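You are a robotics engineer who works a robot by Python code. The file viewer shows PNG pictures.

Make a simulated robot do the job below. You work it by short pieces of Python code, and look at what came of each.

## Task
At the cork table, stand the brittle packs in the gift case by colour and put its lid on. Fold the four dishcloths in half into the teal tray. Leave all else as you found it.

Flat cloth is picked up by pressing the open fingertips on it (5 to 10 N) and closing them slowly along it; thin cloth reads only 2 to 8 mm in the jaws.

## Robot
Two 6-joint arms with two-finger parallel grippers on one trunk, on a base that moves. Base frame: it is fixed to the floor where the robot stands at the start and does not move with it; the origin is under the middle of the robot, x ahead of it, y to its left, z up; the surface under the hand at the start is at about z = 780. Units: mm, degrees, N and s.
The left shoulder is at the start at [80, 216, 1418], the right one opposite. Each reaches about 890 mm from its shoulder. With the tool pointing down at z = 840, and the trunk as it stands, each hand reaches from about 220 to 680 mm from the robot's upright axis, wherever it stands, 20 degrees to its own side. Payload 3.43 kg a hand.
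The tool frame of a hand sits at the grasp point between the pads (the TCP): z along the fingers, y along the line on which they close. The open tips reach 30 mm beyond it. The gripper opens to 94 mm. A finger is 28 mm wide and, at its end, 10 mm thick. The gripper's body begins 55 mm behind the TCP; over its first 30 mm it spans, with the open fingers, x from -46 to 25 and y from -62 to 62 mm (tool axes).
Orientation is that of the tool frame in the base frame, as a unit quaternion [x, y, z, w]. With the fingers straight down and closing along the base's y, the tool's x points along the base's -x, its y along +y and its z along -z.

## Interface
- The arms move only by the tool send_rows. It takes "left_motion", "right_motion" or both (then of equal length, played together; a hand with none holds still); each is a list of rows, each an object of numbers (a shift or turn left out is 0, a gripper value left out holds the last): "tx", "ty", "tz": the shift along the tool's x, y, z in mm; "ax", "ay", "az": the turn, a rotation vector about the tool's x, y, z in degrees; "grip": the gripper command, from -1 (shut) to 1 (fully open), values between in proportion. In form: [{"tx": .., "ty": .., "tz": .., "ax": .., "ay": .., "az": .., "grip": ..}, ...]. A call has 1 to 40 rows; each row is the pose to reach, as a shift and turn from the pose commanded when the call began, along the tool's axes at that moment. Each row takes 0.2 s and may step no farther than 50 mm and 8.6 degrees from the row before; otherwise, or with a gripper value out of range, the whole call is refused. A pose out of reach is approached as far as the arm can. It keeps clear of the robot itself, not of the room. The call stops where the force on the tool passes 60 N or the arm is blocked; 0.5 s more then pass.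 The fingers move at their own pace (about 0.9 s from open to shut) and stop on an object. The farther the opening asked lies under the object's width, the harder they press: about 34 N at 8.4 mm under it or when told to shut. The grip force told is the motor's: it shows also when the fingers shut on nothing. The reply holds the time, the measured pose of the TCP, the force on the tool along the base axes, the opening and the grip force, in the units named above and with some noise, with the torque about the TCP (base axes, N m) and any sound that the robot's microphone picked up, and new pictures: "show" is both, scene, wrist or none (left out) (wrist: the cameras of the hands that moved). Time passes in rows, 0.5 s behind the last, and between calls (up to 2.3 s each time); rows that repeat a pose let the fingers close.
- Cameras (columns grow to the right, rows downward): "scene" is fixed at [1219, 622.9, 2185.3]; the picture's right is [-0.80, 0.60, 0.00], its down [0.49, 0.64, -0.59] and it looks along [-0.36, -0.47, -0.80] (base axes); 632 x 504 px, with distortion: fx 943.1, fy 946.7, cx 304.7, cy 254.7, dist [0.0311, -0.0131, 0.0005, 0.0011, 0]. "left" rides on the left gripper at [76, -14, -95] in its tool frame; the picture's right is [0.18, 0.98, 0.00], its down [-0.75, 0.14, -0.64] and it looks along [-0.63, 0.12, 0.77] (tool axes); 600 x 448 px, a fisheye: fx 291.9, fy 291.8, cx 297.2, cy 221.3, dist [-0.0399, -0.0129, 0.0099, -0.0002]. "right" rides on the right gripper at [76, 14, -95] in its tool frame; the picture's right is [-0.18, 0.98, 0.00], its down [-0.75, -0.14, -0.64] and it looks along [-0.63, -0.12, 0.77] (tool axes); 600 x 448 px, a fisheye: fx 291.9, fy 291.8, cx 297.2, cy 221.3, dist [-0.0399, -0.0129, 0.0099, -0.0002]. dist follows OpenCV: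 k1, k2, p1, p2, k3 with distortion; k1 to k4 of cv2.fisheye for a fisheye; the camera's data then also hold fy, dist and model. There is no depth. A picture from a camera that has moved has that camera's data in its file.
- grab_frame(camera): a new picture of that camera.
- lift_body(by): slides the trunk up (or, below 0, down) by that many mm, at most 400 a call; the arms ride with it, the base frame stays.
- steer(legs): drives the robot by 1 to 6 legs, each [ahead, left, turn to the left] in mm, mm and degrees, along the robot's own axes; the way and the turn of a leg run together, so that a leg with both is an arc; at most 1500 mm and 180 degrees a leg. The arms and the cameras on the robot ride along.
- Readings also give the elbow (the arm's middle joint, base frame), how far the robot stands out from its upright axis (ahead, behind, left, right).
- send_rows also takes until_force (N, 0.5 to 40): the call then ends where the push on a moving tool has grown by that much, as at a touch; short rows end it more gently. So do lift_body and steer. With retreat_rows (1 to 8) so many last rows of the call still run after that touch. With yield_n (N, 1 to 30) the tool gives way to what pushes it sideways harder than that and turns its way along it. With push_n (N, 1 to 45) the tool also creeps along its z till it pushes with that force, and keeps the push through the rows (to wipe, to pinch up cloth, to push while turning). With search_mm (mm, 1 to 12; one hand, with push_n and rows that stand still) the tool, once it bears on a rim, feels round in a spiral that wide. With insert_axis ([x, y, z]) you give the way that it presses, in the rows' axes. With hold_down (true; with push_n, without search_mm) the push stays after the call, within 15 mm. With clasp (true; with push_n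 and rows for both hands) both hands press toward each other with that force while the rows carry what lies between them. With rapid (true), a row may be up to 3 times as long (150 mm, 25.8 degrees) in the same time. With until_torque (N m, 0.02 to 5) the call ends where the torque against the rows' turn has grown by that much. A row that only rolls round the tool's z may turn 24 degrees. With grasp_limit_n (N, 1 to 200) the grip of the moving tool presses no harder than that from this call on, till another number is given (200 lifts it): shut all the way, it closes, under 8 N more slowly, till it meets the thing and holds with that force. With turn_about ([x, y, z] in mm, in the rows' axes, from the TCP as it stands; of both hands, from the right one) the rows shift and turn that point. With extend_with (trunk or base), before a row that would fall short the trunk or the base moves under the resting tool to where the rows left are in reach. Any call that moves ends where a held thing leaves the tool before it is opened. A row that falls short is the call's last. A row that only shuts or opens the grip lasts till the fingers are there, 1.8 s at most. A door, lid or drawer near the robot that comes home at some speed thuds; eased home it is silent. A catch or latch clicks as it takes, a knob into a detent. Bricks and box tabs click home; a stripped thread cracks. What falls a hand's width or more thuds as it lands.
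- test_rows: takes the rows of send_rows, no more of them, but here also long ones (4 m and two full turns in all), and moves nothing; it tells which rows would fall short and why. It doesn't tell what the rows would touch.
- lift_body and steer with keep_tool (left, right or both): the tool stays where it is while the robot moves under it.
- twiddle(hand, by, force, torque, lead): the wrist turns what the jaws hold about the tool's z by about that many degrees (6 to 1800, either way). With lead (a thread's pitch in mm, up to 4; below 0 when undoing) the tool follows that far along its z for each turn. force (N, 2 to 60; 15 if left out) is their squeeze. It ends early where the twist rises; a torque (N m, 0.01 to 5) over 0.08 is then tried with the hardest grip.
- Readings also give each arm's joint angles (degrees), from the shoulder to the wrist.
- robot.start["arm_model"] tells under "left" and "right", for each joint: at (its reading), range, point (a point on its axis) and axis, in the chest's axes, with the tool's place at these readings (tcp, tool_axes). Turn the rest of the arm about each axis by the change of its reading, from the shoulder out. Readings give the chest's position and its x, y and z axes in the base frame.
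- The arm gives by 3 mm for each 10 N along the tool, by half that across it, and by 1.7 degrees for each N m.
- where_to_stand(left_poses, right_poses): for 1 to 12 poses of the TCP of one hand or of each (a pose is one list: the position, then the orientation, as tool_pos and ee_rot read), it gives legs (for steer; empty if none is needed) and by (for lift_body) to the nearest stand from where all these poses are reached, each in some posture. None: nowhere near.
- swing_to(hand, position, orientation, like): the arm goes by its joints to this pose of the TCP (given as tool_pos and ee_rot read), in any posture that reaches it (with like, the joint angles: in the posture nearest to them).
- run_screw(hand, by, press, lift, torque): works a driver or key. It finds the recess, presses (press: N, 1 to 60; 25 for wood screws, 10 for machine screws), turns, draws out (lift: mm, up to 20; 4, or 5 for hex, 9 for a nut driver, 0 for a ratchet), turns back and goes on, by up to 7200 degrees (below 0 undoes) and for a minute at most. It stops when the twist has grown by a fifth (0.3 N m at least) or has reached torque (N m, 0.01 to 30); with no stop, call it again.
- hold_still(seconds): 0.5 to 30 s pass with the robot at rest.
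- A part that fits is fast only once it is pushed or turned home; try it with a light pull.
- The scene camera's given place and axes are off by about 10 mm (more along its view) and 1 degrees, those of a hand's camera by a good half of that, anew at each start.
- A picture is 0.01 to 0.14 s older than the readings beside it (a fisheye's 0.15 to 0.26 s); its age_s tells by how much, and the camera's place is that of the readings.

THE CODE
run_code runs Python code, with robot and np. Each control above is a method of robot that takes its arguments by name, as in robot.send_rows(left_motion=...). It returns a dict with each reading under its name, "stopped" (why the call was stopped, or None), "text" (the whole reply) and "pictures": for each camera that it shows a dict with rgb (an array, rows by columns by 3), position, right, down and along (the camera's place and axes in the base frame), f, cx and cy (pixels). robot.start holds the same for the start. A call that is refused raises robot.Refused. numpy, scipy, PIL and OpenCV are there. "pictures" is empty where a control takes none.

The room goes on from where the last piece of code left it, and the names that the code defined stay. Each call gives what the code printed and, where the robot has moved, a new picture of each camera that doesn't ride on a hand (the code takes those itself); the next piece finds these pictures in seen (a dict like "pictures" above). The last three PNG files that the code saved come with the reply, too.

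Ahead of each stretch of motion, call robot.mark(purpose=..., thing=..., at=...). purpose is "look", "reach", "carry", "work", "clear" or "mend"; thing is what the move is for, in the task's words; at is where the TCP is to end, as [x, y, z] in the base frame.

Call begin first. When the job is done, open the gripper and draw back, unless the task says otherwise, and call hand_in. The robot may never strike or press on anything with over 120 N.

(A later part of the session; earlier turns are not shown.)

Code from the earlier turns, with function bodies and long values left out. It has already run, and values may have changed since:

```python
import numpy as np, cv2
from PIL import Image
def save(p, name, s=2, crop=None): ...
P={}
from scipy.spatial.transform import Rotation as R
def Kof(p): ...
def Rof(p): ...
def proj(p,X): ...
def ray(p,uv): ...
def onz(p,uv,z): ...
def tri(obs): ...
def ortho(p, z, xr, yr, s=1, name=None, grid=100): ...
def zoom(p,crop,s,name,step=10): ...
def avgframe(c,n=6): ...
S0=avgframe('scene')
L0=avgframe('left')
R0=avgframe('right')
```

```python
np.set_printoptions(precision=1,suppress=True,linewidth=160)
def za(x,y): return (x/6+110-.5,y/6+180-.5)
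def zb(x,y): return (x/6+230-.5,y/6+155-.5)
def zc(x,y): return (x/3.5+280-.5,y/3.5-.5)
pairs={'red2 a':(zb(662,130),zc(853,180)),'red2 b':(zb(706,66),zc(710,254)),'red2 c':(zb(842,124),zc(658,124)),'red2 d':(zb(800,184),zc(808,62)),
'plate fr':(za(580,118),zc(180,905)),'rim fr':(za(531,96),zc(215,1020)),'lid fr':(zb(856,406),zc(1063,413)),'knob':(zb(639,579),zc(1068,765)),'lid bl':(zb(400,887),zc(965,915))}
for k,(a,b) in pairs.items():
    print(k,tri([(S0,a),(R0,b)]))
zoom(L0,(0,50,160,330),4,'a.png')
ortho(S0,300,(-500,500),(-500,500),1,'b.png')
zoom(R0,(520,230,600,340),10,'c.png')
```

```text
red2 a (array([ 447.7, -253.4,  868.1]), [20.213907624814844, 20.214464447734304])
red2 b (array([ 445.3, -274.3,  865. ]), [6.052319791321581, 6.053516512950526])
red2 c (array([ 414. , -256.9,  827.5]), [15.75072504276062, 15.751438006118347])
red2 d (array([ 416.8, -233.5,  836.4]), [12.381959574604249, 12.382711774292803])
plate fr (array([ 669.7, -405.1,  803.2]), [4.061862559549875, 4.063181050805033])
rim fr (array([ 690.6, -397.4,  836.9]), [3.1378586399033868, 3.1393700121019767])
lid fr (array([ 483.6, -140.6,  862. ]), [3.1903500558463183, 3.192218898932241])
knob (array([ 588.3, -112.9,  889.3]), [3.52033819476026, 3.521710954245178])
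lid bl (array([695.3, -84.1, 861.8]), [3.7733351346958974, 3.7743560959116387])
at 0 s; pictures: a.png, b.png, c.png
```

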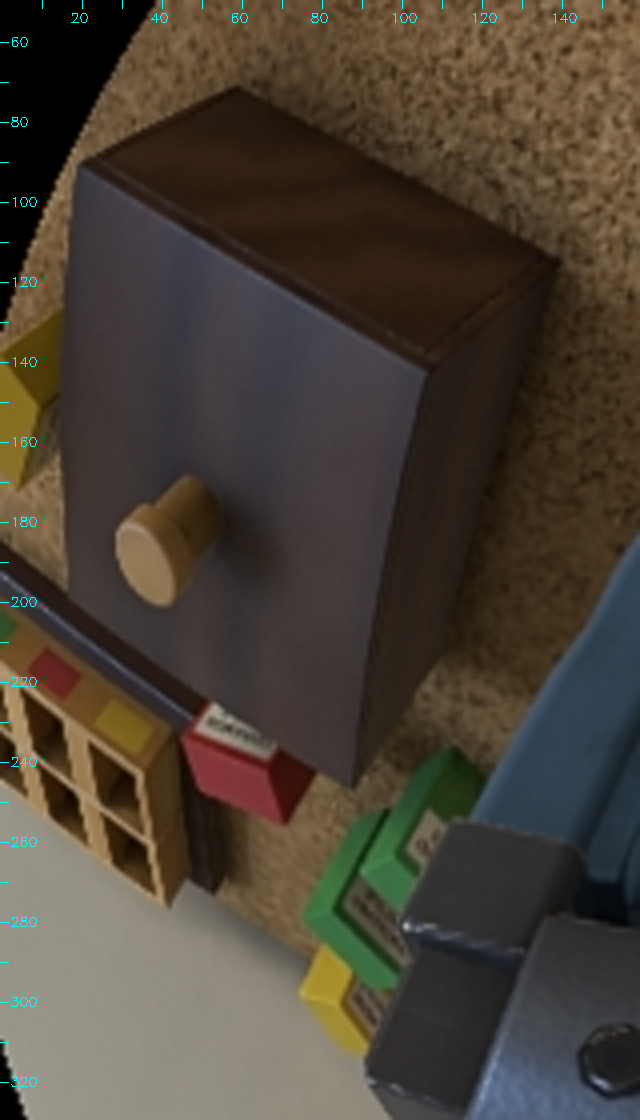

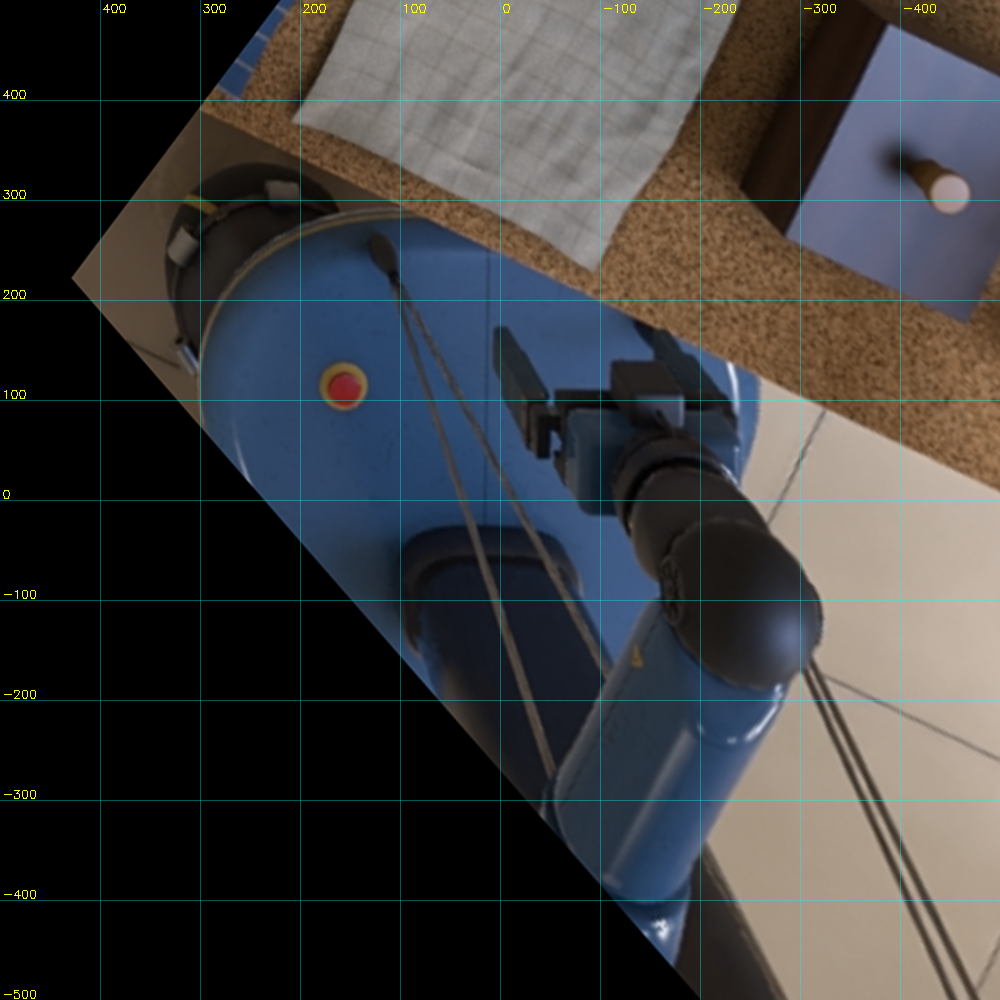

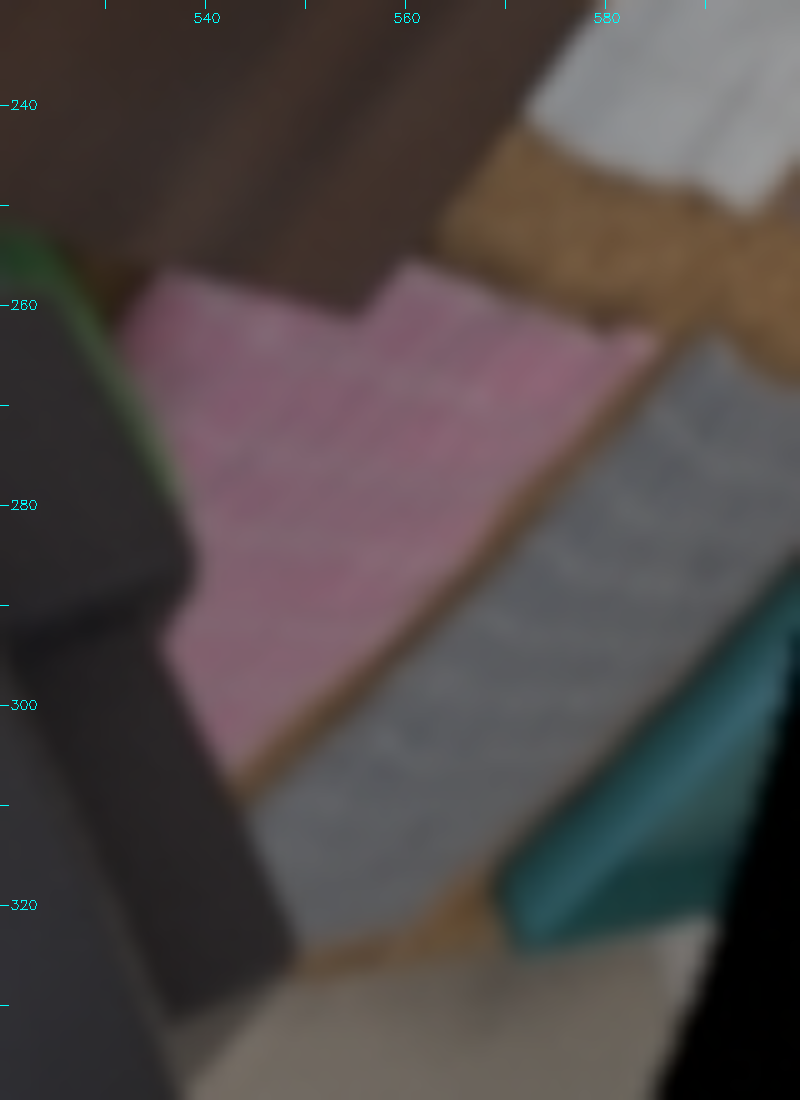

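```python
def zl(x,y): return (x/4-.5,y/4+50-.5)
TH=np.radians(-25.0)
U=np.array([np.cos(TH),np.sin(TH),0]);V=np.array([-np.sin(TH),np.cos(TH),0])
def uv(X): X=np.atleast_2d(X); return np.c_[X@U,X@V,X[:,2]]
for k,o in {'lid fr':[(S0,zb(856,406)),(R0,zc(1063,413)),(L0,zl(77,165))],'lid fl':[(S0,zb(976,792)),(L0,zl(428,373))],'lid bl':[(S0,zb(400,887)),(R0,zc(965,915)),(L0,zl(353,789))],
 'lid fl bot':[(S0,zb(957,927)),(L0,zl(559,261))],'lid fr bot':[(R0,zc(912,323)),(L0,zl(238,86))],'knob':[(S0,zb(639,579)),(R0,zc(1068,765)),(L0,zl(146,563))],
 'cloth':[(S0,(458,333.5)),(L0,(240,65))],'rim bl':[(S0,za(171,554)),(L0,zl(169,908))],'rim fl':[(S0,za(598,488)),(L0,zl(143,782))],
 'red2 a':[(S0,zb(662,130)),(R0,zc(710,254))],'red2 b':[(S0,zb(706,66)),(R0,zc(658,124))],'red2 c':[(S0,zb(842,124)),(R0,zc(808,62))],'red2 d':[(S0,zb(800,184)),(R0,zc(853,180))],
 }.items():
    X,e=tri(o); print(k,X,uv(X),np.array(e))
def quad(P,name):
    P=np.array(P); c=P.mean(0); e=[np.linalg.norm(P[(i+1)%4]-P[i]) for i in range(4)]
    d1=(P[1]-P[0]+P[2]-P[3]); d2=(P[2]-P[1]+P[3]-P[0])
    print(name,'c',c,'uv',uv(c)[0],'sides',np.array(e),'ang',round(np.degrees(np.arctan2(d1[1],d1[0])),1),round(np.degrees(np.arctan2(d2[1],d2[0])),1))
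quad(onz(S0,[za(199,892),za(336,789),za(405,854),za(264,954)],850),'Y1')
quad(onz(S0,[za(547,886),za(626,754),za(720,791),za(641,923)],850),'G1')
quad(onz(S0,[za(818,941),za(876,798),za(974,823),za(915,967)],850),'G2')
quad(onz(S0,[za(778,572),za(865,531),za(945,651),za(856,694)],850),'R1')
quad(onz(S0,[zb(329,394),zb(345,318),zb(506,340),zb(491,415)],850),'Y2')
quad(onz(S0,[zb(662,130),zb(706,66),zb(842,124),zb(800,184)],850),'R2')
quad(onz(S0,[zb(304,492),zb(856,406),zb(976,792),zb(400,887)],862),'lid')
quad(onz(S0,[za(121,157),za(531,96),za(598,488),za(171,554)],835),'rim')
quad(onz(S0,[za(82,190),za(580,118),za(667,581),za(138,667)],797),'plate')
quad(onz(S0,[za(148,172),za(320,147),za(333,230),za(160,254)],835),'slot')
quad(onz(S0,[za(168,304),za(340,279),za(353,363),za(179,391)],835),'slot')
quad(onz(S0,[za(185,440),za(360,414),za(375,503),za(196,529)],835),'slot')
quad(onz(S0,[za(343,144),za(513,119),za(526,200),za(355,227)],835),'slot')
quad(onz(S0,[za(364,275),za(535,250),za(549,334),za(376,360)],835),'slot')
quad(onz(S0,[za(384,411),za(557,384),za(571,472),za(397,499)],835),'slot')
print('leg',uv(onz(L0,[(385,118),(185,0),(495,335)],0)))
print('corner',uv(onz(L0,[(509,270),(497,275),(440,212)],780)))
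print('right',uv(onz(R0,[(585,262),(543,308),(590,262),(544,311),(562,321),(568,318),(572,324),(599,286),(593,251)],780)))
print('scene',uv(onz(S0,[(319,502),(500,466),(344,490),(458,333.5),(314,353),(292,362),(143,383),(514,492),(407,167),(103,211)],780)))
```

```text
lid fr [ 482.5 -139.2  859.1] [[496.1  77.8 859.1]] [4.7 3.2 3.7]
lid fl [543.1 -18.1 850.3] [[499.9 213.1 850.3]] [0.9 0.9]
lid bl [692.8 -85.2 858. ] [[663.9 215.6 858. ]] [5.1 5.  5.2]
lid fl bot [543.  -18.5 779.6] [[499.9 212.7 779.6]] [1. 1.]
lid fr bot [ 481.6 -135.2  787.8] [[493.6  81.  787.8]] [1. 1.]
knob [ 586.8 -112.7  886. ] [[579.4 145.9 886. ]] [4.9 4.1 4.5]
cloth [481.3  92.9 782.6] [[397.  287.6 782.6]] [0.1 0.2]
rim bl [ 869.7 -323.8  823.4] [[925.1  74.  823.4]] [4.2 4.2]
rim fl [ 756.9 -266.1  828.4] [[798.5  78.7 828.4]] [2.6 2.6]
red2 a [ 455.6 -269.   849.5] [[526.6 -51.2 849.5]] [2.6 2.6]
red2 b [ 428.  -281.5  849.7] [[506.9 -74.3 849.7]] [2.5 2.5]
red2 c [ 408.4 -238.1  848.6] [[470.7 -43.2 848.6]] [2.6 2.6]
red2 d [ 434.6 -226.   849.6] [[489.4 -21.1 849.6]] [3. 3.]
Y1 c [ 901.7 -195.   850. ] uv [899.6 204.4 850. ] sides [48.7 30.2 48.5 28.3] ang -174.3 97.5
G1 c [ 821.9 -148.3  850. ] uv [807.5 213.  850. ] sides [47.8 29.8 47.6 29.3] ang -151.5 118.4
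G2 c [771.9 -92.3 850. ] uv [738.6 242.6 850. ] sides [49.  28.9 49.2 28.2] ang -144.9 125.9
R1 c [ 726.9 -172.5  850. ] uv [731.7 150.8 850. ] sides [28.6 48.6 29.  48.7] ang 173.3 82.5
Y2 c [ 576.1 -240.3  850. ] uv [623.7  25.7 850. ] sides [29.8 49.8 29.3 49.5] ang -136.1 133.1
R2 c [ 434.8 -253.9  850. ] uv [501.3 -46.3 850. ] sides [30.3 48.4 28.3 47.8] ang -156.3 114.0
lid c [ 592.7 -114.1  862. ] uv [585.4 147.1 862. ] sides [167.4 142.1 166.4 142.3] ang 153.9 64.4
rim c [ 780.7 -361.5  835. ] uv [860.3   2.3 835. ] sides [127.2 153.4 125.8 153. ] ang 153.8 64.3
plate c [ 778.7 -366.2  797. ] uv [860.5  -2.9 797. ] sides [158.1 183.9 158.3 185.4] ang 153.8 64.5
slot c [ 784.3 -421.5  835. ] uv [889.  -50.6 835. ] sides [53.  33.4 52.7 32.9] ang 153.3 65.0
slot c [ 806.7 -373.9  835. ] uv [889.2   2.1 835. ] sides [52.  32.7 52.2 33.6] ang 153.9 64.5
slot c [ 829.3 -326.8  835. ] uv [889.7  54.3 835. ] sides [52.  33.5 52.6 33.1] ang 153.2 64.8
slot c [ 730.9 -395.   835. ] uv [829.3 -49.1 835. ] sides [52.8 32.8 52.6 33.4] ang 154.1 63.9
slot c [ 753.6 -347.6  835. ] uv [829.9   3.5 835. ] sides [52.2 32.9 52.2 33. ] ang 153.5 63.9
slot c [ 776.6 -300.6  835. ] uv [830.8  55.8 835. ] sides [51.9 33.2 51.6 33. ] ang 153.9 63.9
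leg [[ 426.6  795.     0. ]
 [ 453.4  -94.     0. ]
 [1113.5 3562.1    0. ]]
corner [[382.6 850.4 780. ]
 [407.9 833.8 780. ]
 [398.5 587.6 780. ]]
right [[ 698.5  586.3  780. ]
 [ 878.7  588.6  780. ]
 [ 693.6  624.2  780. ]
 [ 893.2  618.9  780. ]
 [ 963.   901.9  780. ]
 [ 947.7  938.5  780. ]
 [1000.7 1100.7  780. ]
 [ 770.8  933.7  780. ]
 [ 661.4  581.   780. ]]
scene [[ 700.4  532.3  780. ]
 [ 406.7  534.8  780. ]
 [ 658.   521.6  780. ]
 [ 396.3  286.3  780. ]
 [ 650.2  271.5  780. ]
 [ 690.8  280.9  780. ]
 [ 944.1  267.1  780. ]
 [ 399.8  580.1  780. ]
 [ 376.9 -104.9  780. ]
 [ 977.5 -120.2  780. ]]
at 0 s; pictures: none, as the robot has not moved
```

```python
zoom(S0,(430,0,632,504),2.6,'a.png',20)
def plane(p,a,b):
    d=ray(p,[a,b]); n=np.cross(d[0],d[1]); n/=np.linalg.norm(n); return n,n@p['position']
for la,ra in [(((519,390),(570,247)),((512,195),(608,0))),(((522,390),(614,243)),((516,197),(621,3))),(((519,390),(570,247)),((516,197),(621,3))),(((522,390),(614,243)),((512,195),(608,0)))]:
    n1,d1=plane(S0,*la); n2,d2=plane(S0,*ra); n2=n2*[1,-1,1]
    print([np.linalg.solve(np.array([n1,n2,[0,0,1]]),[d1,d2,z]) for z in (300,780,1200,1600)])
for z in (300,600,900,1200,1500): print(z,onz(S0,[(516,400)],z))
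zoom(L0,(380,100,600,400),4,'b.png',20)
zoom(L0,(100,0,320,100),5,'c.png',20)
```

```text
[array([242.3, 114.2, 300. ]), array([182.4,  76.6, 780. ]), array([ 129.9,   43.7, 1200. ]), array([  79.9,   12.4, 1600. ])]
[array([245.4, 116.2, 300. ]), array([ 83.4, 111.5, 780. ]), array([ -58.4,  107.3, 1200. ]), array([-193.4,  103.4, 1600. ])]
[array([245.7, 116. , 300. ]), array([172.8,  71.4, 780. ]), array([ 109. ,   32.4, 1200. ]), array([  48.2,   -4.7, 1600. ])]
[array([241.1, 114.8, 300. ]), array([ 99.7, 116.8, 780. ]), array([ -24. ,  118.6, 1200. ]), array([-141.8,  120.2, 1600. ])]
300 [[243.  115.8 300. ]]
600 [[398.3 196.5 600. ]]
900 [[553.6 277.2 900. ]]
1200 [[ 708.9  357.9 1200. ]]
1500 [[ 864.2  438.6 1500. ]]
at 0 s; pictures: a.png, b.png, c.png
```

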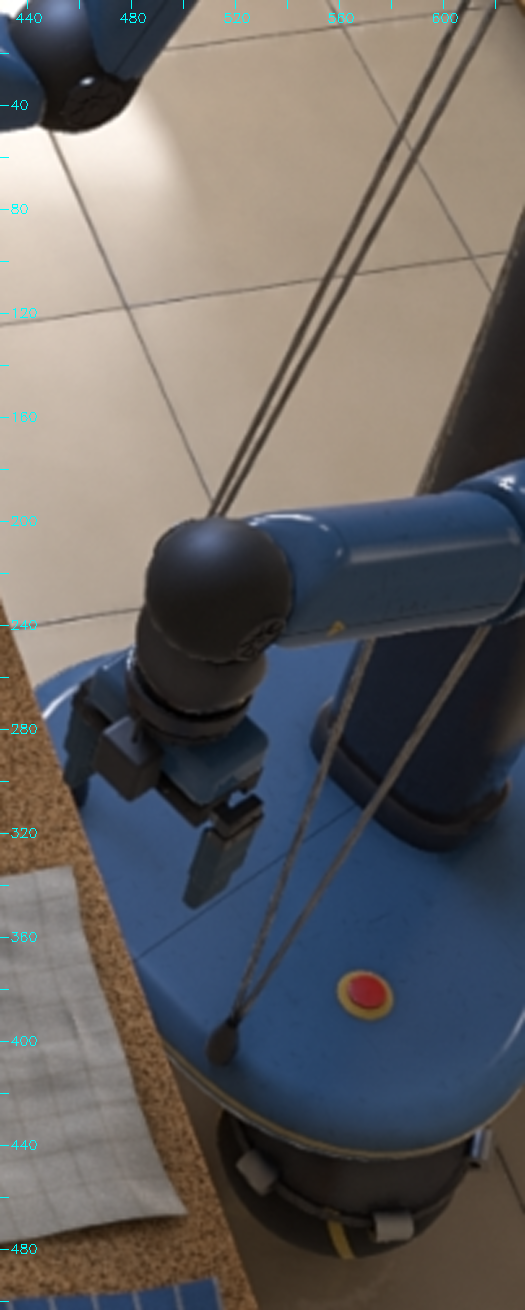

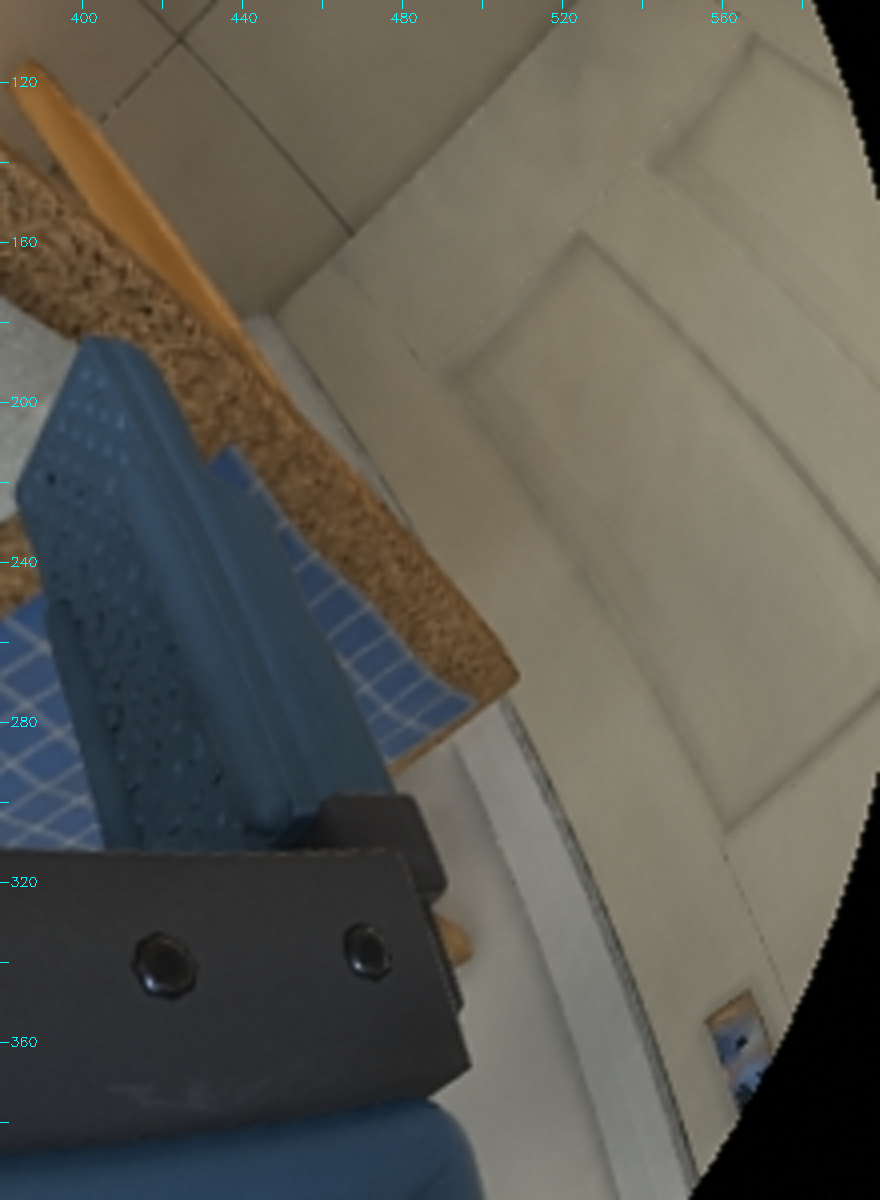

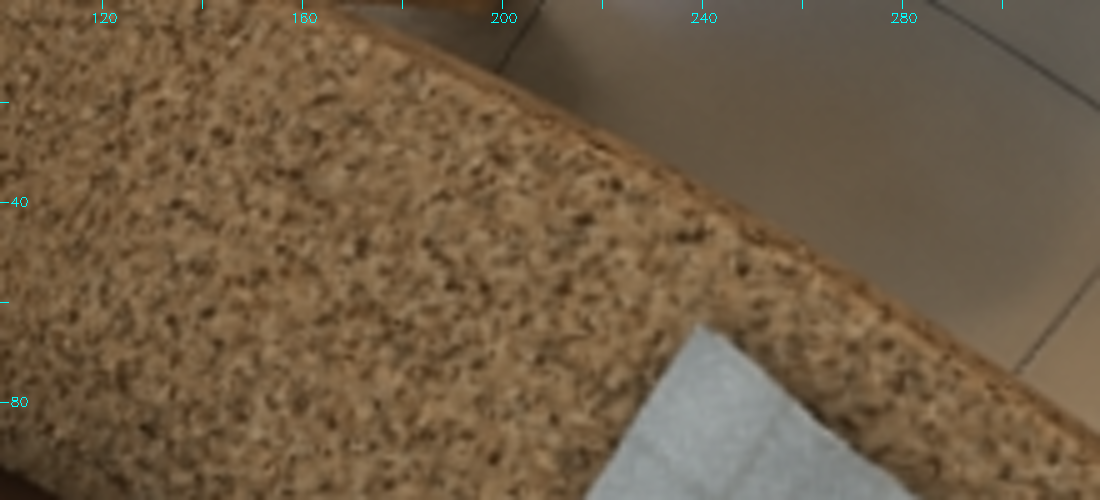

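```python
import time
TH=np.radians(-25.8)
U=np.array([np.cos(TH),np.sin(TH),0]);V=np.array([-np.sin(TH),np.cos(TH),0])
def T(u,v,z): return u*U+v*V+np.array([0,0,z])
R_DOWN=R.from_quat([0,1,0,0])
def ori(psi,pitch=0,roll=0):
    # psi: heading of the hand's forward; pitch>0: fingers point forward
    return R.from_euler('z',psi,degrees=True)*R.from_euler('y',-pitch,degrees=True)*R.from_euler('x',roll,degrees=True)*R_DOWN
def pose7(p,psi,pitch=0): return [float(a) for a in p]+[float(a) for a in ori(psi,pitch).as_quat()]
packs={'Y1':([901.7,-195],6.6),'G1':([821.9,-148.3],28.4),'G2':([771.9,-92.3],35.5),'R1':([726.9,-172.5],82.9),'Y2':([576.1,-240.3],-46.5),'R2':([434.8,-253.9],-66.2)}
poses=[pose7(list(c)+[855],a) for c,a in packs.values()]+[pose7([784,-421,871],-26),pose7([829,-327,871],-26),pose7([784,-421,950],-26),pose7([590,-113,900],-26),pose7([780,-362,990],64)]
r=robot.where_to_stand(right_poses=poses); print(r['text'])
AM=robot.start['arm_model']
def fk(hand,q):
    m=AM[hand]; Rm=np.eye(3); t=np.zeros(3); pts=[]
    for i in range(7):
        ax=np.array(m['axis'][i]); pt=np.array(m['point'][i]); pts.append(Rm@pt+t)
        if np.linalg.norm(ax)<.5: continue
        Ri=R.from_rotvec(ax/np.linalg.norm(ax)*np.radians(q[i]-m['at'][i])).as_matrix()
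        t=t+Rm@(pt-Ri@pt); Rm=Rm@Ri
    return Rm@np.array(m['tcp'])+t, Rm@np.array(m['tool_axes']).T, pts
from scipy.optimize import least_squares
def ik(hand,p,rot,base,q0=None):
    # base=(x,y,heading,chest z)
    Rb=R.from_euler('z',base[2],degrees=True).as_matrix(); pc=Rb.T@(np.array(p)-[base[0],base[1],base[3]]); Rc=Rb.T@rot.as_matrix()
    m=AM[hand]; idx=[0,1,3,4,5,6]; lo=np.array(m['range'])[idx,0]; hi=np.array(m['range'])[idx,1]
    def f(x):
        q=np.zeros(7);q[idx]=x;P_,R_,_=fk(hand,q)
        return np.r_[P_-pc,5*np.degrees(R.from_matrix(R_.T@Rc).as_rotvec())]
    x0=np.clip(np.array(m['at'] if q0 is None else q0)[idx],lo+.1,hi-.1)
    s=least_squares(f,x0,bounds=(lo,hi)); q=np.zeros(7); q[idx]=s.x
    return q,np.linalg.norm(s.fun)
for base in [(255,150,0,1418),(255,150,0,1395),(265,150,10,1418),(250,140,15,1418)]:
    print(base,uv(np.array([base[0],base[1],0])))
    for p in poses:
        q,e=ik('right',p[:3],R.from_quat(p[3:]),base); print('  ',np.array(p[:3]),q,round(e,1))
```

```text
legs: None
by: None
(255, 150, 0, 1418) [[164.3 246.    0. ]]
   [ 901.7 -195.   855. ] [ 12.9  49.8   0.   18.3  -0.  -68.1 -19.5] 0.0
   [ 821.9 -148.3  855. ] [  9.6  23.2   0.   66.3  -0.  -89.5 -38. ] 0.0
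   [771.9 -92.3 855. ] [  3.5  13.2   0.   81.   -0.  -94.2 -39. ] 0.0
   [ 726.9 -172.5  855. ] [ 15.3   7.9   0.   87.9  -0.  -95.9 -98.2] 0.0
   [ 576.1 -240.3  855. ] [ 35.9  -9.2   0.  106.9  -0.  -97.6  10.6] 0.0
   [ 434.8 -253.9  855. ] [ 62.  -22.8   0.  117.7  -0.  -94.9   4.2] 0.0
   [ 784. -421.  871.] [ 38.3  41.5   0.   37.8  -0.  -79.3 -12.3] 0.0
   [ 829. -327.  871.] [ 27.9  37.2   0.   45.7  -0.  -82.9  -1.9] 0.0
   [ 784. -421.  950.] [ 38.3  38.2   0.   58.2  -0.  -96.4 -12.3] 0.0
   [ 590. -113.  900.] [  10.5  -14.8    0.   119.8   -0.  -105.    15.5] 0.0
   [ 780. -362.  990.] [  33.7   31.7    0.    76.8   -0.  -108.5  -97.7] 0.0
(255, 150, 0, 1395) [[164.3 246.    0. ]]
   [ 901.7 -195.   855. ] [ 12.9  43.9   0.   34.6  -0.  -78.5 -19.5] 0.0
   [ 821.9 -148.3  855. ] [  9.6  22.8   0.   71.   -0.  -93.8 -38. ] 0.0
   [771.9 -92.3 855. ] [  3.5  13.1   0.   85.2  -0.  -98.3 -39. ] 0.0
   [ 726.9 -172.5  855. ] [  15.3    8.     0.    91.9   -0.  -100.   -98.2] 0.0
   [ 576.1 -240.3  855. ] [  35.9   -9.1    0.   110.8   -0.  -101.8   10.6] 0.0
   [ 434.8 -253.9  855. ] [ 62.  -22.8   0.  121.8  -0.  -99.    4.2] 0.0
   [ 784. -421.  871.] [ 38.3  39.6   0.   45.5  -0.  -85.1 -12.3] 0.0
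   [ 829. -327.  871.] [ 27.9  36.    0.   52.   -0.  -88.   -1.9] 0.0
   [ 784. -421.  950.] [  38.3   38.3    0.    62.1   -0.  -100.4  -12.3] 0.0
   [ 590. -113.  900.] [  10.5  -14.1    0.   123.4   -0.  -109.4   15.5] 0.0
   [ 780. -362.  990.] [  33.7   32.6    0.    79.4   -0.  -112.1  -97.7] 0.0
(265, 150, 10, 1418) [[173.3 250.4   0. ]]
   [ 901.7 -195.   855. ] [ 25.7  33.4   0.   49.4  -0.  -82.9 -22.3] 0.0
   [ 821.9 -148.3  855. ] [ 22.8  15.6   0.   77.7  -0.  -93.2 -41.2] 0.0
   [771.9 -92.3 855. ] [ 16.4   5.8   0.   90.6  -0.  -96.4 -41.9] 0.0
   [ 726.9 -172.5  855. ] [  29.7    1.7    0.    95.5   -0.   -97.2 -102.6] 0.0
   [ 576.1 -240.3  855. ] [ 54.5 -13.1   0.  110.3  -0.  -97.2   2. ] 0.0
   [ 434.8 -253.9  855. ] [ 85.3 -22.9   0.  117.8  -0.  -94.9  -9.1] 0.0
   [ 784. -421.  871.] [ 52.7  34.5   0.   50.5  -0.  -85.  -16.7] 0.0
   [ 829. -327.  871.] [ 41.9  29.6   0.   58.9  -0.  -88.5  -5.9] 0.0
   [ 784. -421.  950.] [  52.7   33.3    0.    66.9   -0.  -100.1  -16.8] 0.0
   [ 590. -113.  900.] [  27.2  -21.6    0.   124.9   -0.  -103.4    8.8] 0.0
   [ 780. -362.  990.] [  48.2   27.2    0.    84.4   -0.  -111.5 -102.2] 0.0
(250, 140, 15, 1418) [[164.1 234.9   0. ]]
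   [ 901.7 -195.   855. ] [ 30.9  33.    0.   50.1  -0.  -83.1 -22.5] 0.0
   [ 821.9 -148.3  855. ] [ 27.9  15.3   0.   78.   -0.  -93.3 -41.3] 0.0
   [771.9 -92.3 855. ] [ 21.6   5.5   0.   90.9  -0.  -96.4 -42.1] 0.0
   [ 726.9 -172.5  855. ] [  35.     1.5    0.    95.7   -0.   -97.2 -102.9] 0.0
   [ 576.1 -240.3  855. ] [ 59.9 -13.2   0.  110.4  -0.  -97.2   1.6] 0.0
   [ 434.8 -253.9  855. ] [ 90.8 -22.9   0.  117.7  -0.  -94.9  -9.7] 0.0
   [ 784. -421.  871.] [ 57.9  34.3   0.   50.8  -0.  -85.1 -16.9] 0.0
   [ 829. -327.  871.] [ 47.1  29.4   0.   59.3  -0.  -88.6  -6.1] 0.0
   [ 784. -421.  950.] [  57.9   33.1    0.    67.1   -0.  -100.2  -16.9] 0.0
   [ 590. -113.  900.] [  32.5  -21.8    0.   125.1   -0.  -103.3    8.5] 0.0
   [ 780. -362.  990.] [  53.4   27.     0.    84.6   -0.  -111.6 -102.4] 0.0
at 0 s; pictures: scene
```

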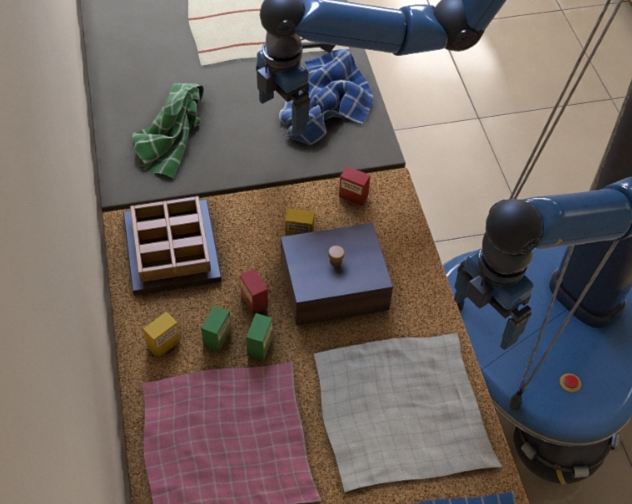

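```python
def wts(**k):
    r=robot.where_to_stand(**k); 
    legs=r.get('legs'); x=np.array(CUR_BASE[:2],float);h=CUR_BASE[2]
    if legs is None: print('None'); return
    for a,l,t in legs:
        if abs(t)<1e-6: d=np.array([a,l])
        else:
            tt=np.radians(t); d=np.array([[np.sin(tt),-(1-np.cos(tt))],[1-np.cos(tt),np.sin(tt)]])@np.array([a,l])/tt
        c,s=np.cos(np.radians(h)),np.sin(np.radians(h)); x=x+np.array([[c,-s],[s,c]])@d; h+=t
    print(legs,r.get('by'),'->',x,h,'uv',uv(np.r_[x,0])[0][:2])
CUR_BASE=[0,0,0]
for i in range(len(poses)):
    print(np.array(poses[i][:3]),end=' '); wts(right_poses=[poses[i]])
wts(right_poses=[poses[0],poses[6]])
wts(right_poses=[poses[0],poses[6],poses[8],poses[10]])
wts(right_poses=[poses[5],poses[6],poses[8],poses[10]])
wts(right_poses=[pose7(T(950,400,810),-26)],left_poses=[pose7(T(950,650,810),-26)])
wts(right_poses=[pose7(T(850,400,810),-26)],left_poses=[pose7(T(850,650,810),-26)])
```

```text
[ 901.7 -195.   855. ] [[300.0, 150.0, 0.0], [0.0, 0.0, 15.0]] -100.0 -> [300. 150.] 15.0 uv [204.8 265.6]
[ 821.9 -148.3  855. ] [[300.0, 150.0, 0.0]] -100.0 -> [300. 150.] 0.0 uv [204.8 265.6]
[771.9 -92.3 855. ] [[225.0, 150.0, 0.0]] -100.0 -> [225. 150.] 0.0 uv [137.3 233. ]
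[ 726.9 -172.5  855. ] [[225.0, 150.0, 0.0]] -100.0 -> [225. 150.] 0.0 uv [137.3 233. ]
[ 576.1 -240.3  855. ] [[75.0, 0.0, 0.0]] -100.0 -> [75.  0.] 0.0 uv [67.5 32.6]
[ 434.8 -253.9  855. ] [] 0.0 -> [0. 0.] 0 uv [0. 0.]
[ 784. -421.  871.] [[300.0, 150.0, 0.0], [0.0, 0.0, 15.0]] -100.0 -> [300. 150.] 15.0 uv [204.8 265.6]
[ 829. -327.  871.] [[300.0, 150.0, 0.0], [0.0, 0.0, 15.0]] -100.0 -> [300. 150.] 15.0 uv [204.8 265.6]
[ 784. -421.  950.] [[300.0, 150.0, 0.0], [0.0, 0.0, 15.0]] 0.0 -> [300. 150.] 15.0 uv [204.8 265.6]
[ 590. -113.  900.] [[75.0, 0.0, 0.0]] 0.0 -> [75.  0.] 0.0 uv [67.5 32.6]
[ 780. -362.  990.] [[300.0, 150.0, 0.0]] 0.0 -> [300. 150.] 0.0 uv [204.8 265.6]
[[300.0, 150.0, 0.0], [0.0, 0.0, 15.0]] -100.0 -> [300. 150.] 15.0 uv [204.8 265.6]
[[300.0, 150.0, 0.0], [0.0, 0.0, 15.0]] 0.0 -> [300. 150.] 15.0 uv [204.8 265.6]
[[0.0, -525.0, 0.0], [0.0, 0.0, 60.0]] -100.0 -> [   0. -525.] 60.0 uv [ 228.5 -472.7]
None
[[375.0, 225.0, 0.0], [0.0, 0.0, -15.0]] -200.0 -> [375. 225.] -15.0 uv [239.7 365.8]
at 0 s; pictures: scene
```

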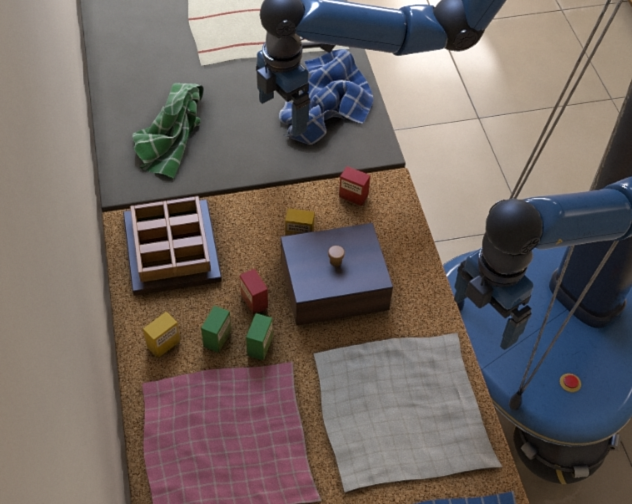

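```python
LAST={}
def rep(r,hands=('left','right')):
    global LAST
    LAST=r
    s=f"t={r.get('time')} stopped={r['stopped']}"
    for h in hands:
        if h+'_tool_pos' in r:
            Rm=R.from_quat(r[h+'_ee_rot'])*R_DOWN.inv(); e=Rm.as_euler('ZYX',degrees=True)
            s+=f"\n {h}: p={np.array(r[h+'_tool_pos'])} uv={uv(np.array(r[h+'_tool_pos']))[0][:2]} psi/pitch/roll={np.array([e[0],-e[1],e[2]])} F={r[h+'_wrist_force']} gap={r[h+'_finger_gap']} gf={r[h+'_grasp_force']}"
    s+=f"\n base={r.get('robot x, y, heading')} chest={r.get('chest position')}"
    known=('time','left_','right_','trunk travel','robot x','stands out','chest ','at ')
    ex=[l for l in r['text'].split('\n') if not l.startswith(known)]
    print(s, ' | '.join(ex))
robot.mark(purpose='reach',thing='brittle packs',at=[788,-216,939])
r=robot.steer(legs=[[110,150,0],[155,-7,5]])
rep(r); print(r['text'])
S1=avgframe('scene'); L1=avgframe('left'); R1=avgframe('right')
save(L1,'a.png');save(R1,'b.png')
```

```text
t=3.5 stopped=None
 left: p=[756.3 344.5 963.6] uv=[531.  639.3] psi/pitch/roll=[ 4.9  0.1 -0. ] F=[0.6, 1.8, 0.2] gap=94.1 gf=0.0
 right: p=[ 786.6 -216.8  939.8] uv=[802.5 147.2] psi/pitch/roll=[ 4.9  0.1 -0. ] F=[0.0, -0.3, 0.4] gap=94.1 gf=0.1
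 base=[266.0, 151.5, 4.9] chest=[263.9, 149.2, 1417.4] 
time: 3.5
left_tool_pos: [756.3, 344.5, 963.6]
left_ee_rot: [-0.043, 0.999, 0.0, 0.001]
left_wrist_force: [0.6, 1.8, 0.2]
left_moment: [-0.21, 0.12, -0.07]
left_finger_gap: 94.1
left_grasp_force: 0.0
left_joint angles: [-8.4, 14.3, 0.0, 99.1, 0.0, -113.5, 8.4]
left_elbow: [452.0, 363.0, 1076.0]
right_tool_pos: [786.6, -216.8, 939.8]
right_ee_rot: [-0.043, 0.999, 0.0, 0.001]
right_wrist_force: [0.0, -0.3, 0.4]
right_moment: [-0.08, 0.15, -0.04]
right_finger_gap: 94.1
right_grasp_force: 0.1
right_joint angles: [25.4, 16.6, 0.0, 91.5, 0.0, -108.1, -25.4]
right_elbow: [494.0, -107.0, 1081.0]
trunk travel left (down, up): [-749.0, 91.0]
robot x, y, heading: [266.0, 151.5, 4.9]
stands out: [550.0, 390.0, 380.0, 470.0]
chest position: [263.9, 149.2, 1417.4]
chest axes: [[0.9963, 0.0859, 0.001], [-0.0859, 0.9963, 0.0001], [-0.001, -0.0001, 1.0]]
at 4 s; pictures: scene, a.png, b.png
```

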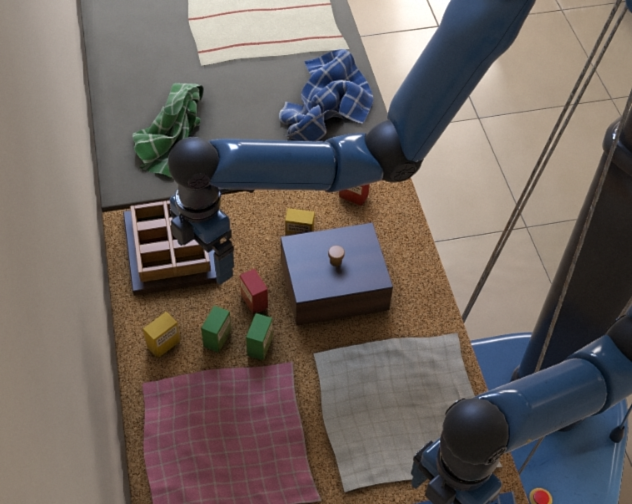

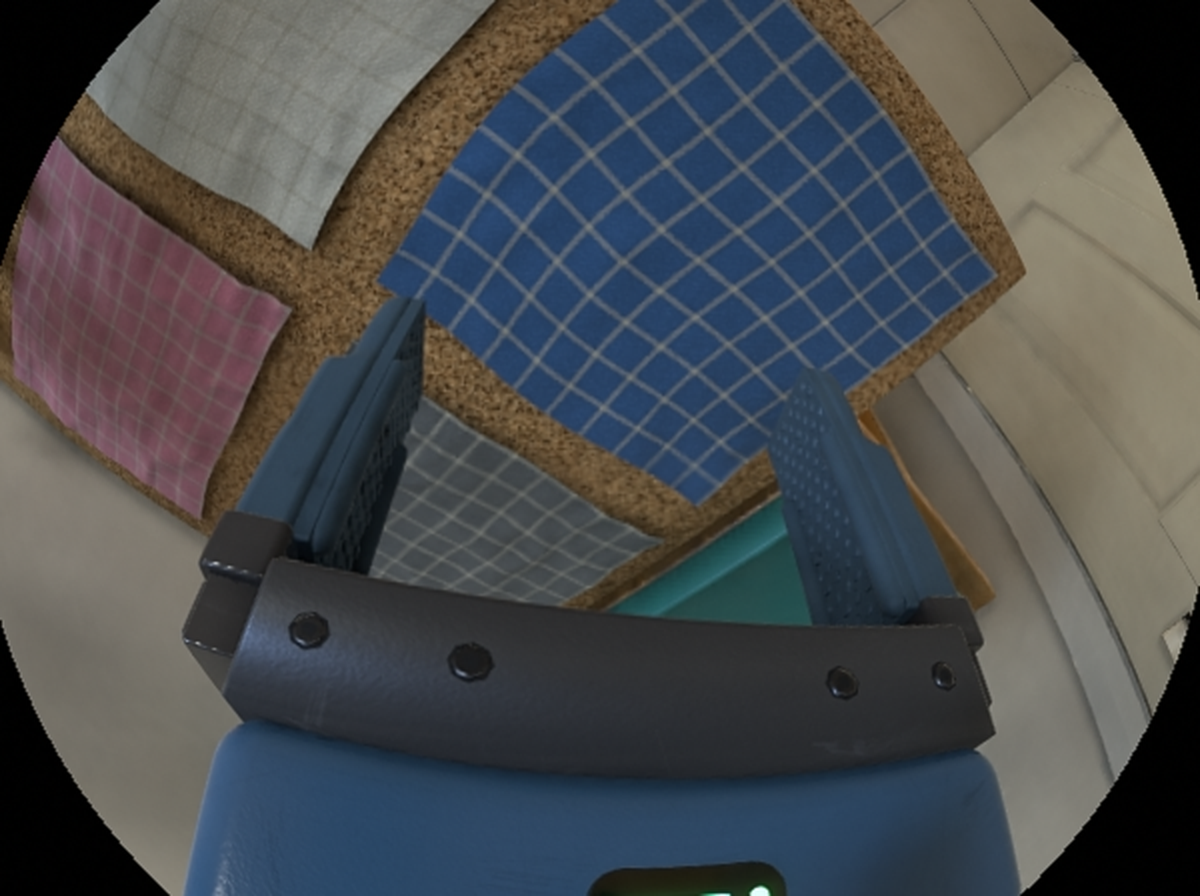

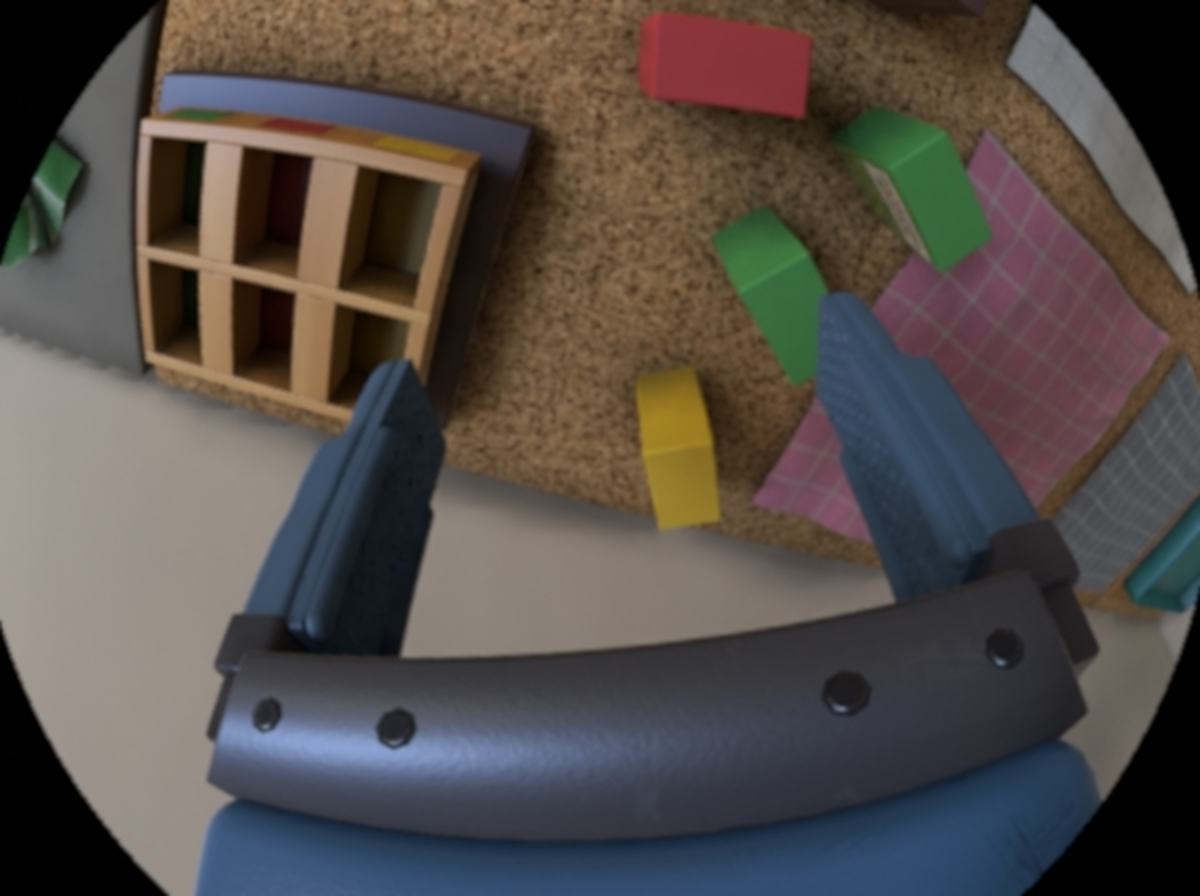

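```python
VIEWS={}
def addview(name,p,cam): p['cam']=cam; VIEWS[name]=p
for n,p,c in [('S0',S0,'scene'),('L0',L0,'left'),('R0',R0,'right'),('S1',S1,'scene'),('L1',L1,'left'),('R1',R1,'right')]: addview(n,p,c)
CAL={'scene':np.zeros(6),'left':np.zeros(6),'right':np.zeros(6),'z':781.0}
def cor(p,cal=None):
    cal=cal or CAL
    c=cal[p['cam']]; Rm=Rof(p); u_,s_,vt=np.linalg.svd(Rm); Rm=u_@vt
    q=dict(p); q['position']=p['position']+Rm.T@c[:3]
    Rn=R.from_rotvec(np.radians(c[3:])).as_matrix()@Rm
    q['right'],q['down'],q['along']=Rn
    return q
def orthoT(p,z,ur,vr,s=1,img=None):
    us=np.arange(ur[1],ur[0],-1/s); vs=np.arange(vr[1],vr[0],-1/s)
    Vv,Uu=np.meshgrid(vs,us)
    X=Uu.reshape(-1,1)*U+Vv.reshape(-1,1)*V+[0,0,z]
    q=proj(p,X).astype(np.float32)
    return cv2.remap(p['rgb'] if img is None else img,q[:,0].reshape(Uu.shape),q[:,1].reshape(Uu.shape),cv2.INTER_CUBIC)
def gridT(im,ur,vr,s,grid=50):
    im=np.ascontiguousarray(im); ov=im.copy()
    for x in np.arange(np.ceil(ur[0]/grid)*grid,ur[1],grid):
        r=int(round((ur[1]-x)*s)); cv2.line(ov,(0,r),(im.shape[1],r),(0,255,255),1); cv2.putText(im,str(int(x)),(2,r-2),0,.45,(255,255,0),1); cv2.putText(ov,str(int(x)),(2,r-2),0,.45,(255,255,0),1)
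    for y in np.arange(np.ceil(vr[0]/grid)*grid,vr[1],grid):
        c=int(round((vr[1]-y)*s)); cv2.line(ov,(c,0),(c,im.shape[0]),(0,255,255),1); cv2.putText(im,str(int(y)),(c+2,12),0,.45,(255,255,0),1); cv2.putText(ov,str(int(y)),(c+2,12),0,.45,(255,255,0),1)
    return cv2.addWeighted(ov,.3,im,.7,0)
def showT(p,z,ur,vr,s,name,grid=50):
    Image.fromarray(gridT(orthoT(cor(p),z,ur,vr,s),ur,vr,s,grid)).save(name)
UR=(380,980);VR=(-105,850)
def corkprep(p):
    im=orthoT(cor(p),CAL['z'],UR,VR,1).astype(np.float32)
    b=cv2.GaussianBlur(im,(0,0),2.5)+1
    rg=b[...,0]/b[...,1]; gb=b[...,1]/b[...,2]
    m=((rg>1.17)&(rg<1.6)&(gb>1.2)&(gb<2.1)&(b[...,0]>35)).astype(np.uint8)
    g=np.log(im.clip(0,255).mean(2)+5); hp=cv2.GaussianBlur(g,(0,0),1.0)-cv2.GaussianBlur(g,(0,0),4)
    return hp,m
def match(na,nb,rad=18,h=14,step=20,thr=0.6):
    a,b=VIEWS[na],VIEWS[nb]; A,ma=corkprep(a);B,mb=corkprep(b); out=[]
    for r in range(h+rad,A.shape[0]-h-rad,step):
        for c in range(h+rad,A.shape[1]-h-rad,step):
            if ma[r-h:r+h+1,c-h:c+h+1].mean()<.98 or mb[r-h:r+h+1,c-h:c+h+1].mean()<.8: continue
            res=cv2.matchTemplate(B[r-h-rad:r+h+rad+1,c-h-rad:c+h+rad+1],A[r-h:r+h+1,c-h:c+h+1],cv2.TM_CCOEFF_NORMED)
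            _,mx,_,(x,y)=cv2.minMaxLoc(res)
            if mx<thr or x in(0,2*rad) or y in (0,2*rad): continue
            dx=.5*(res[y,x-1]-res[y,x+1])/(res[y,x-1]-2*mx+res[y,x+1]); dy=.5*(res[y-1,x]-res[y+1,x])/(res[y-1,x]-2*mx+res[y+1,x])
            Xa=T(UR[1]-r,VR[1]-c,CAL['z']); Xb=T(UR[1]-(r+y+dy-rad),VR[1]-(c+x+dx-rad),CAL['z'])
            out.append(np.r_[proj(cor(a),Xa)[0],proj(cor(b),Xb)[0],mx])
    return np.array(out)
MATCH={}
def domatch(pairs,**k):
    for a,b in pairs:
        m=match(a,b,**k)
        if len(m)>=3:
            d=onz(cor(VIEWS[a]),m[:,:2],CAL['z'])-onz(cor(VIEWS[b]),m[:,2:4],CAL['z']); md=np.median(d,0)
            MATCH[(a,b)]=m; print(a,b,len(m),md[:2],d.std(0)[:2],round(m[:,4].mean(),2))
        else: print(a,b,len(m))
def calib(verbose=True):
    global CAL
    names=[n for n in VIEWS if VIEWS[n]['cam']!='scene' and any(n in k for k in MATCH)]
    def unpack(x): return {'scene':x[:6],'left':x[6:12],'right':x[12:18],'z':x[18]}
    def f(x):
        cal=unpack(x); cv={n:cor(VIEWS[n],cal) for n in VIEWS}; res=[]
        for i,n in enumerate(names):
            e=x[19+6*i:25+6*i]; q=cv[n]; q['position']=q['position']+e[:3]; q['right'],q['down'],q['along']=Rof(q)@R.from_rotvec(np.radians(e[3:])).as_matrix()
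            res.append(e/[.4,.4,.4,.08,.08,.08])
        for (a,b),m in MATCH.items():
            d=(onz(cv[a],m[:,:2],cal['z'])-onz(cv[b],m[:,2:4],cal['z']))[:,:2].ravel()/0.5
            res.append(np.sign(d)*np.sqrt(4*np.log1p(d*d/4)))
        res+=[x[:6]/[10,10,15,1,1,1],x[6:12]/[4,4,4,.5,.5,.5],x[12:18]/[4,4,4,.5,.5,.5],[(x[18]-ZPRIOR[0])/ZPRIOR[1]]]
        return np.concatenate(res)
    x0=np.r_[CAL['scene'],CAL['left'],CAL['right'],CAL['z'],np.zeros(6*len(names))]
    s=least_squares(f,x0,x_scale='jac'); CAL=unpack(s.x); sd=np.sqrt(np.diag(np.linalg.inv(s.jac.T@s.jac)))
    for i,n in enumerate(names): VIEWS[n]['e']=s.x[19+6*i:25+6*i]
    if verbose:
        with np.printoptions(precision=2):
            for k,sl in (('scene',slice(0,6)),('left',slice(6,12)),('right',slice(12,18)),('z',slice(18,19))): print(k,s.x[sl],'+-',sd[sl])
        print('rms',np.sqrt(np.mean(s.fun**2)))
ZPRIOR=(780,5)
domatch([('S0','R0'),('S0','R1'),('S0','L0'),('S0','L1'),('R0','R1'),('L0','L1'),('L0','R0'),('L0','R1')],thr=.5)
calib()
domatch([('S0','R0'),('S0','R1'),('S0','L0'),('S0','L1'),('R0','R1'),('L0','L1'),('L0','R0'),('L0','R1')],thr=.5,rad=5,step=14)
calib()
```

```text
S0 R0 28 [ -5.2 -13.8] [2.5 4.7] 0.82
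S0 R1 27 [  1.  -13.2] [3.1 1.5] 0.83
S0 L0 45 [ 2.6 -3.1] [0.8 2.8] 0.81
S0 L1 4 [ 6.3 -4.6] [4.9 4.6] 0.58
R0 R1 2
L0 L1 5 [ 4.4 -1.3] [0.1 0.1] 0.7
L0 R0 12 [ -1.6 -13.3] [8.2 5.7] 0.72
L0 R1 6 [-4.  -1.6] [4.3 4.1] 0.61
scene [-3.62  6.02 19.95 -0.16 -0.36  1.06] +- [3.98 3.71 3.87 0.1  0.11 0.08]
left [ 0.95  0.65 -4.39 -0.1  -0.23  0.54] +- [2.62 2.58 2.5  0.09 0.1  0.1 ]
right [-0.79 -3.37  5.93  0.27 -0.5   0.06] +- [2.93 2.77 2.63 0.1  0.11 0.1 ]
z [787.26] +- [2.46]
rms 0.9620354058042283
S0 R0 86 [-0.1  0.1] [0.4 0.4] 0.86
S0 R1 86 [ 0.2 -0.2] [0.6 1. ] 0.81
S0 L0 101 [ 0.4 -0.2] [0.4 0.3] 0.84
S0 L1 15 [0.2 0. ] [0.6 0.4] 0.74
R0 R1 1
L0 L1 1
L0 R0 16 [-0.4  0.2] [0.5 0.6] 0.77
L0 R1 12 [-1.2  0.7] [0.4 0.5] 0.67
scene [ 1.91 -0.02 18.36  0.04 -0.17  1.04] +- [3.26 3.   3.47 0.05 0.07 0.08]
left [ 0.48 -1.11 -4.07 -0.03 -0.2   0.56] +- [2.6  2.56 2.49 0.08 0.09 0.09]
right [ 0.14 -1.09  5.96 -0.24 -0.08  0.44] +- [2.9  2.74 2.62 0.07 0.09 0.09]
z [786.1] +- [2.46]
rms 0.48669170759268254
at 4 s; pictures: none, as the robot has not moved
```

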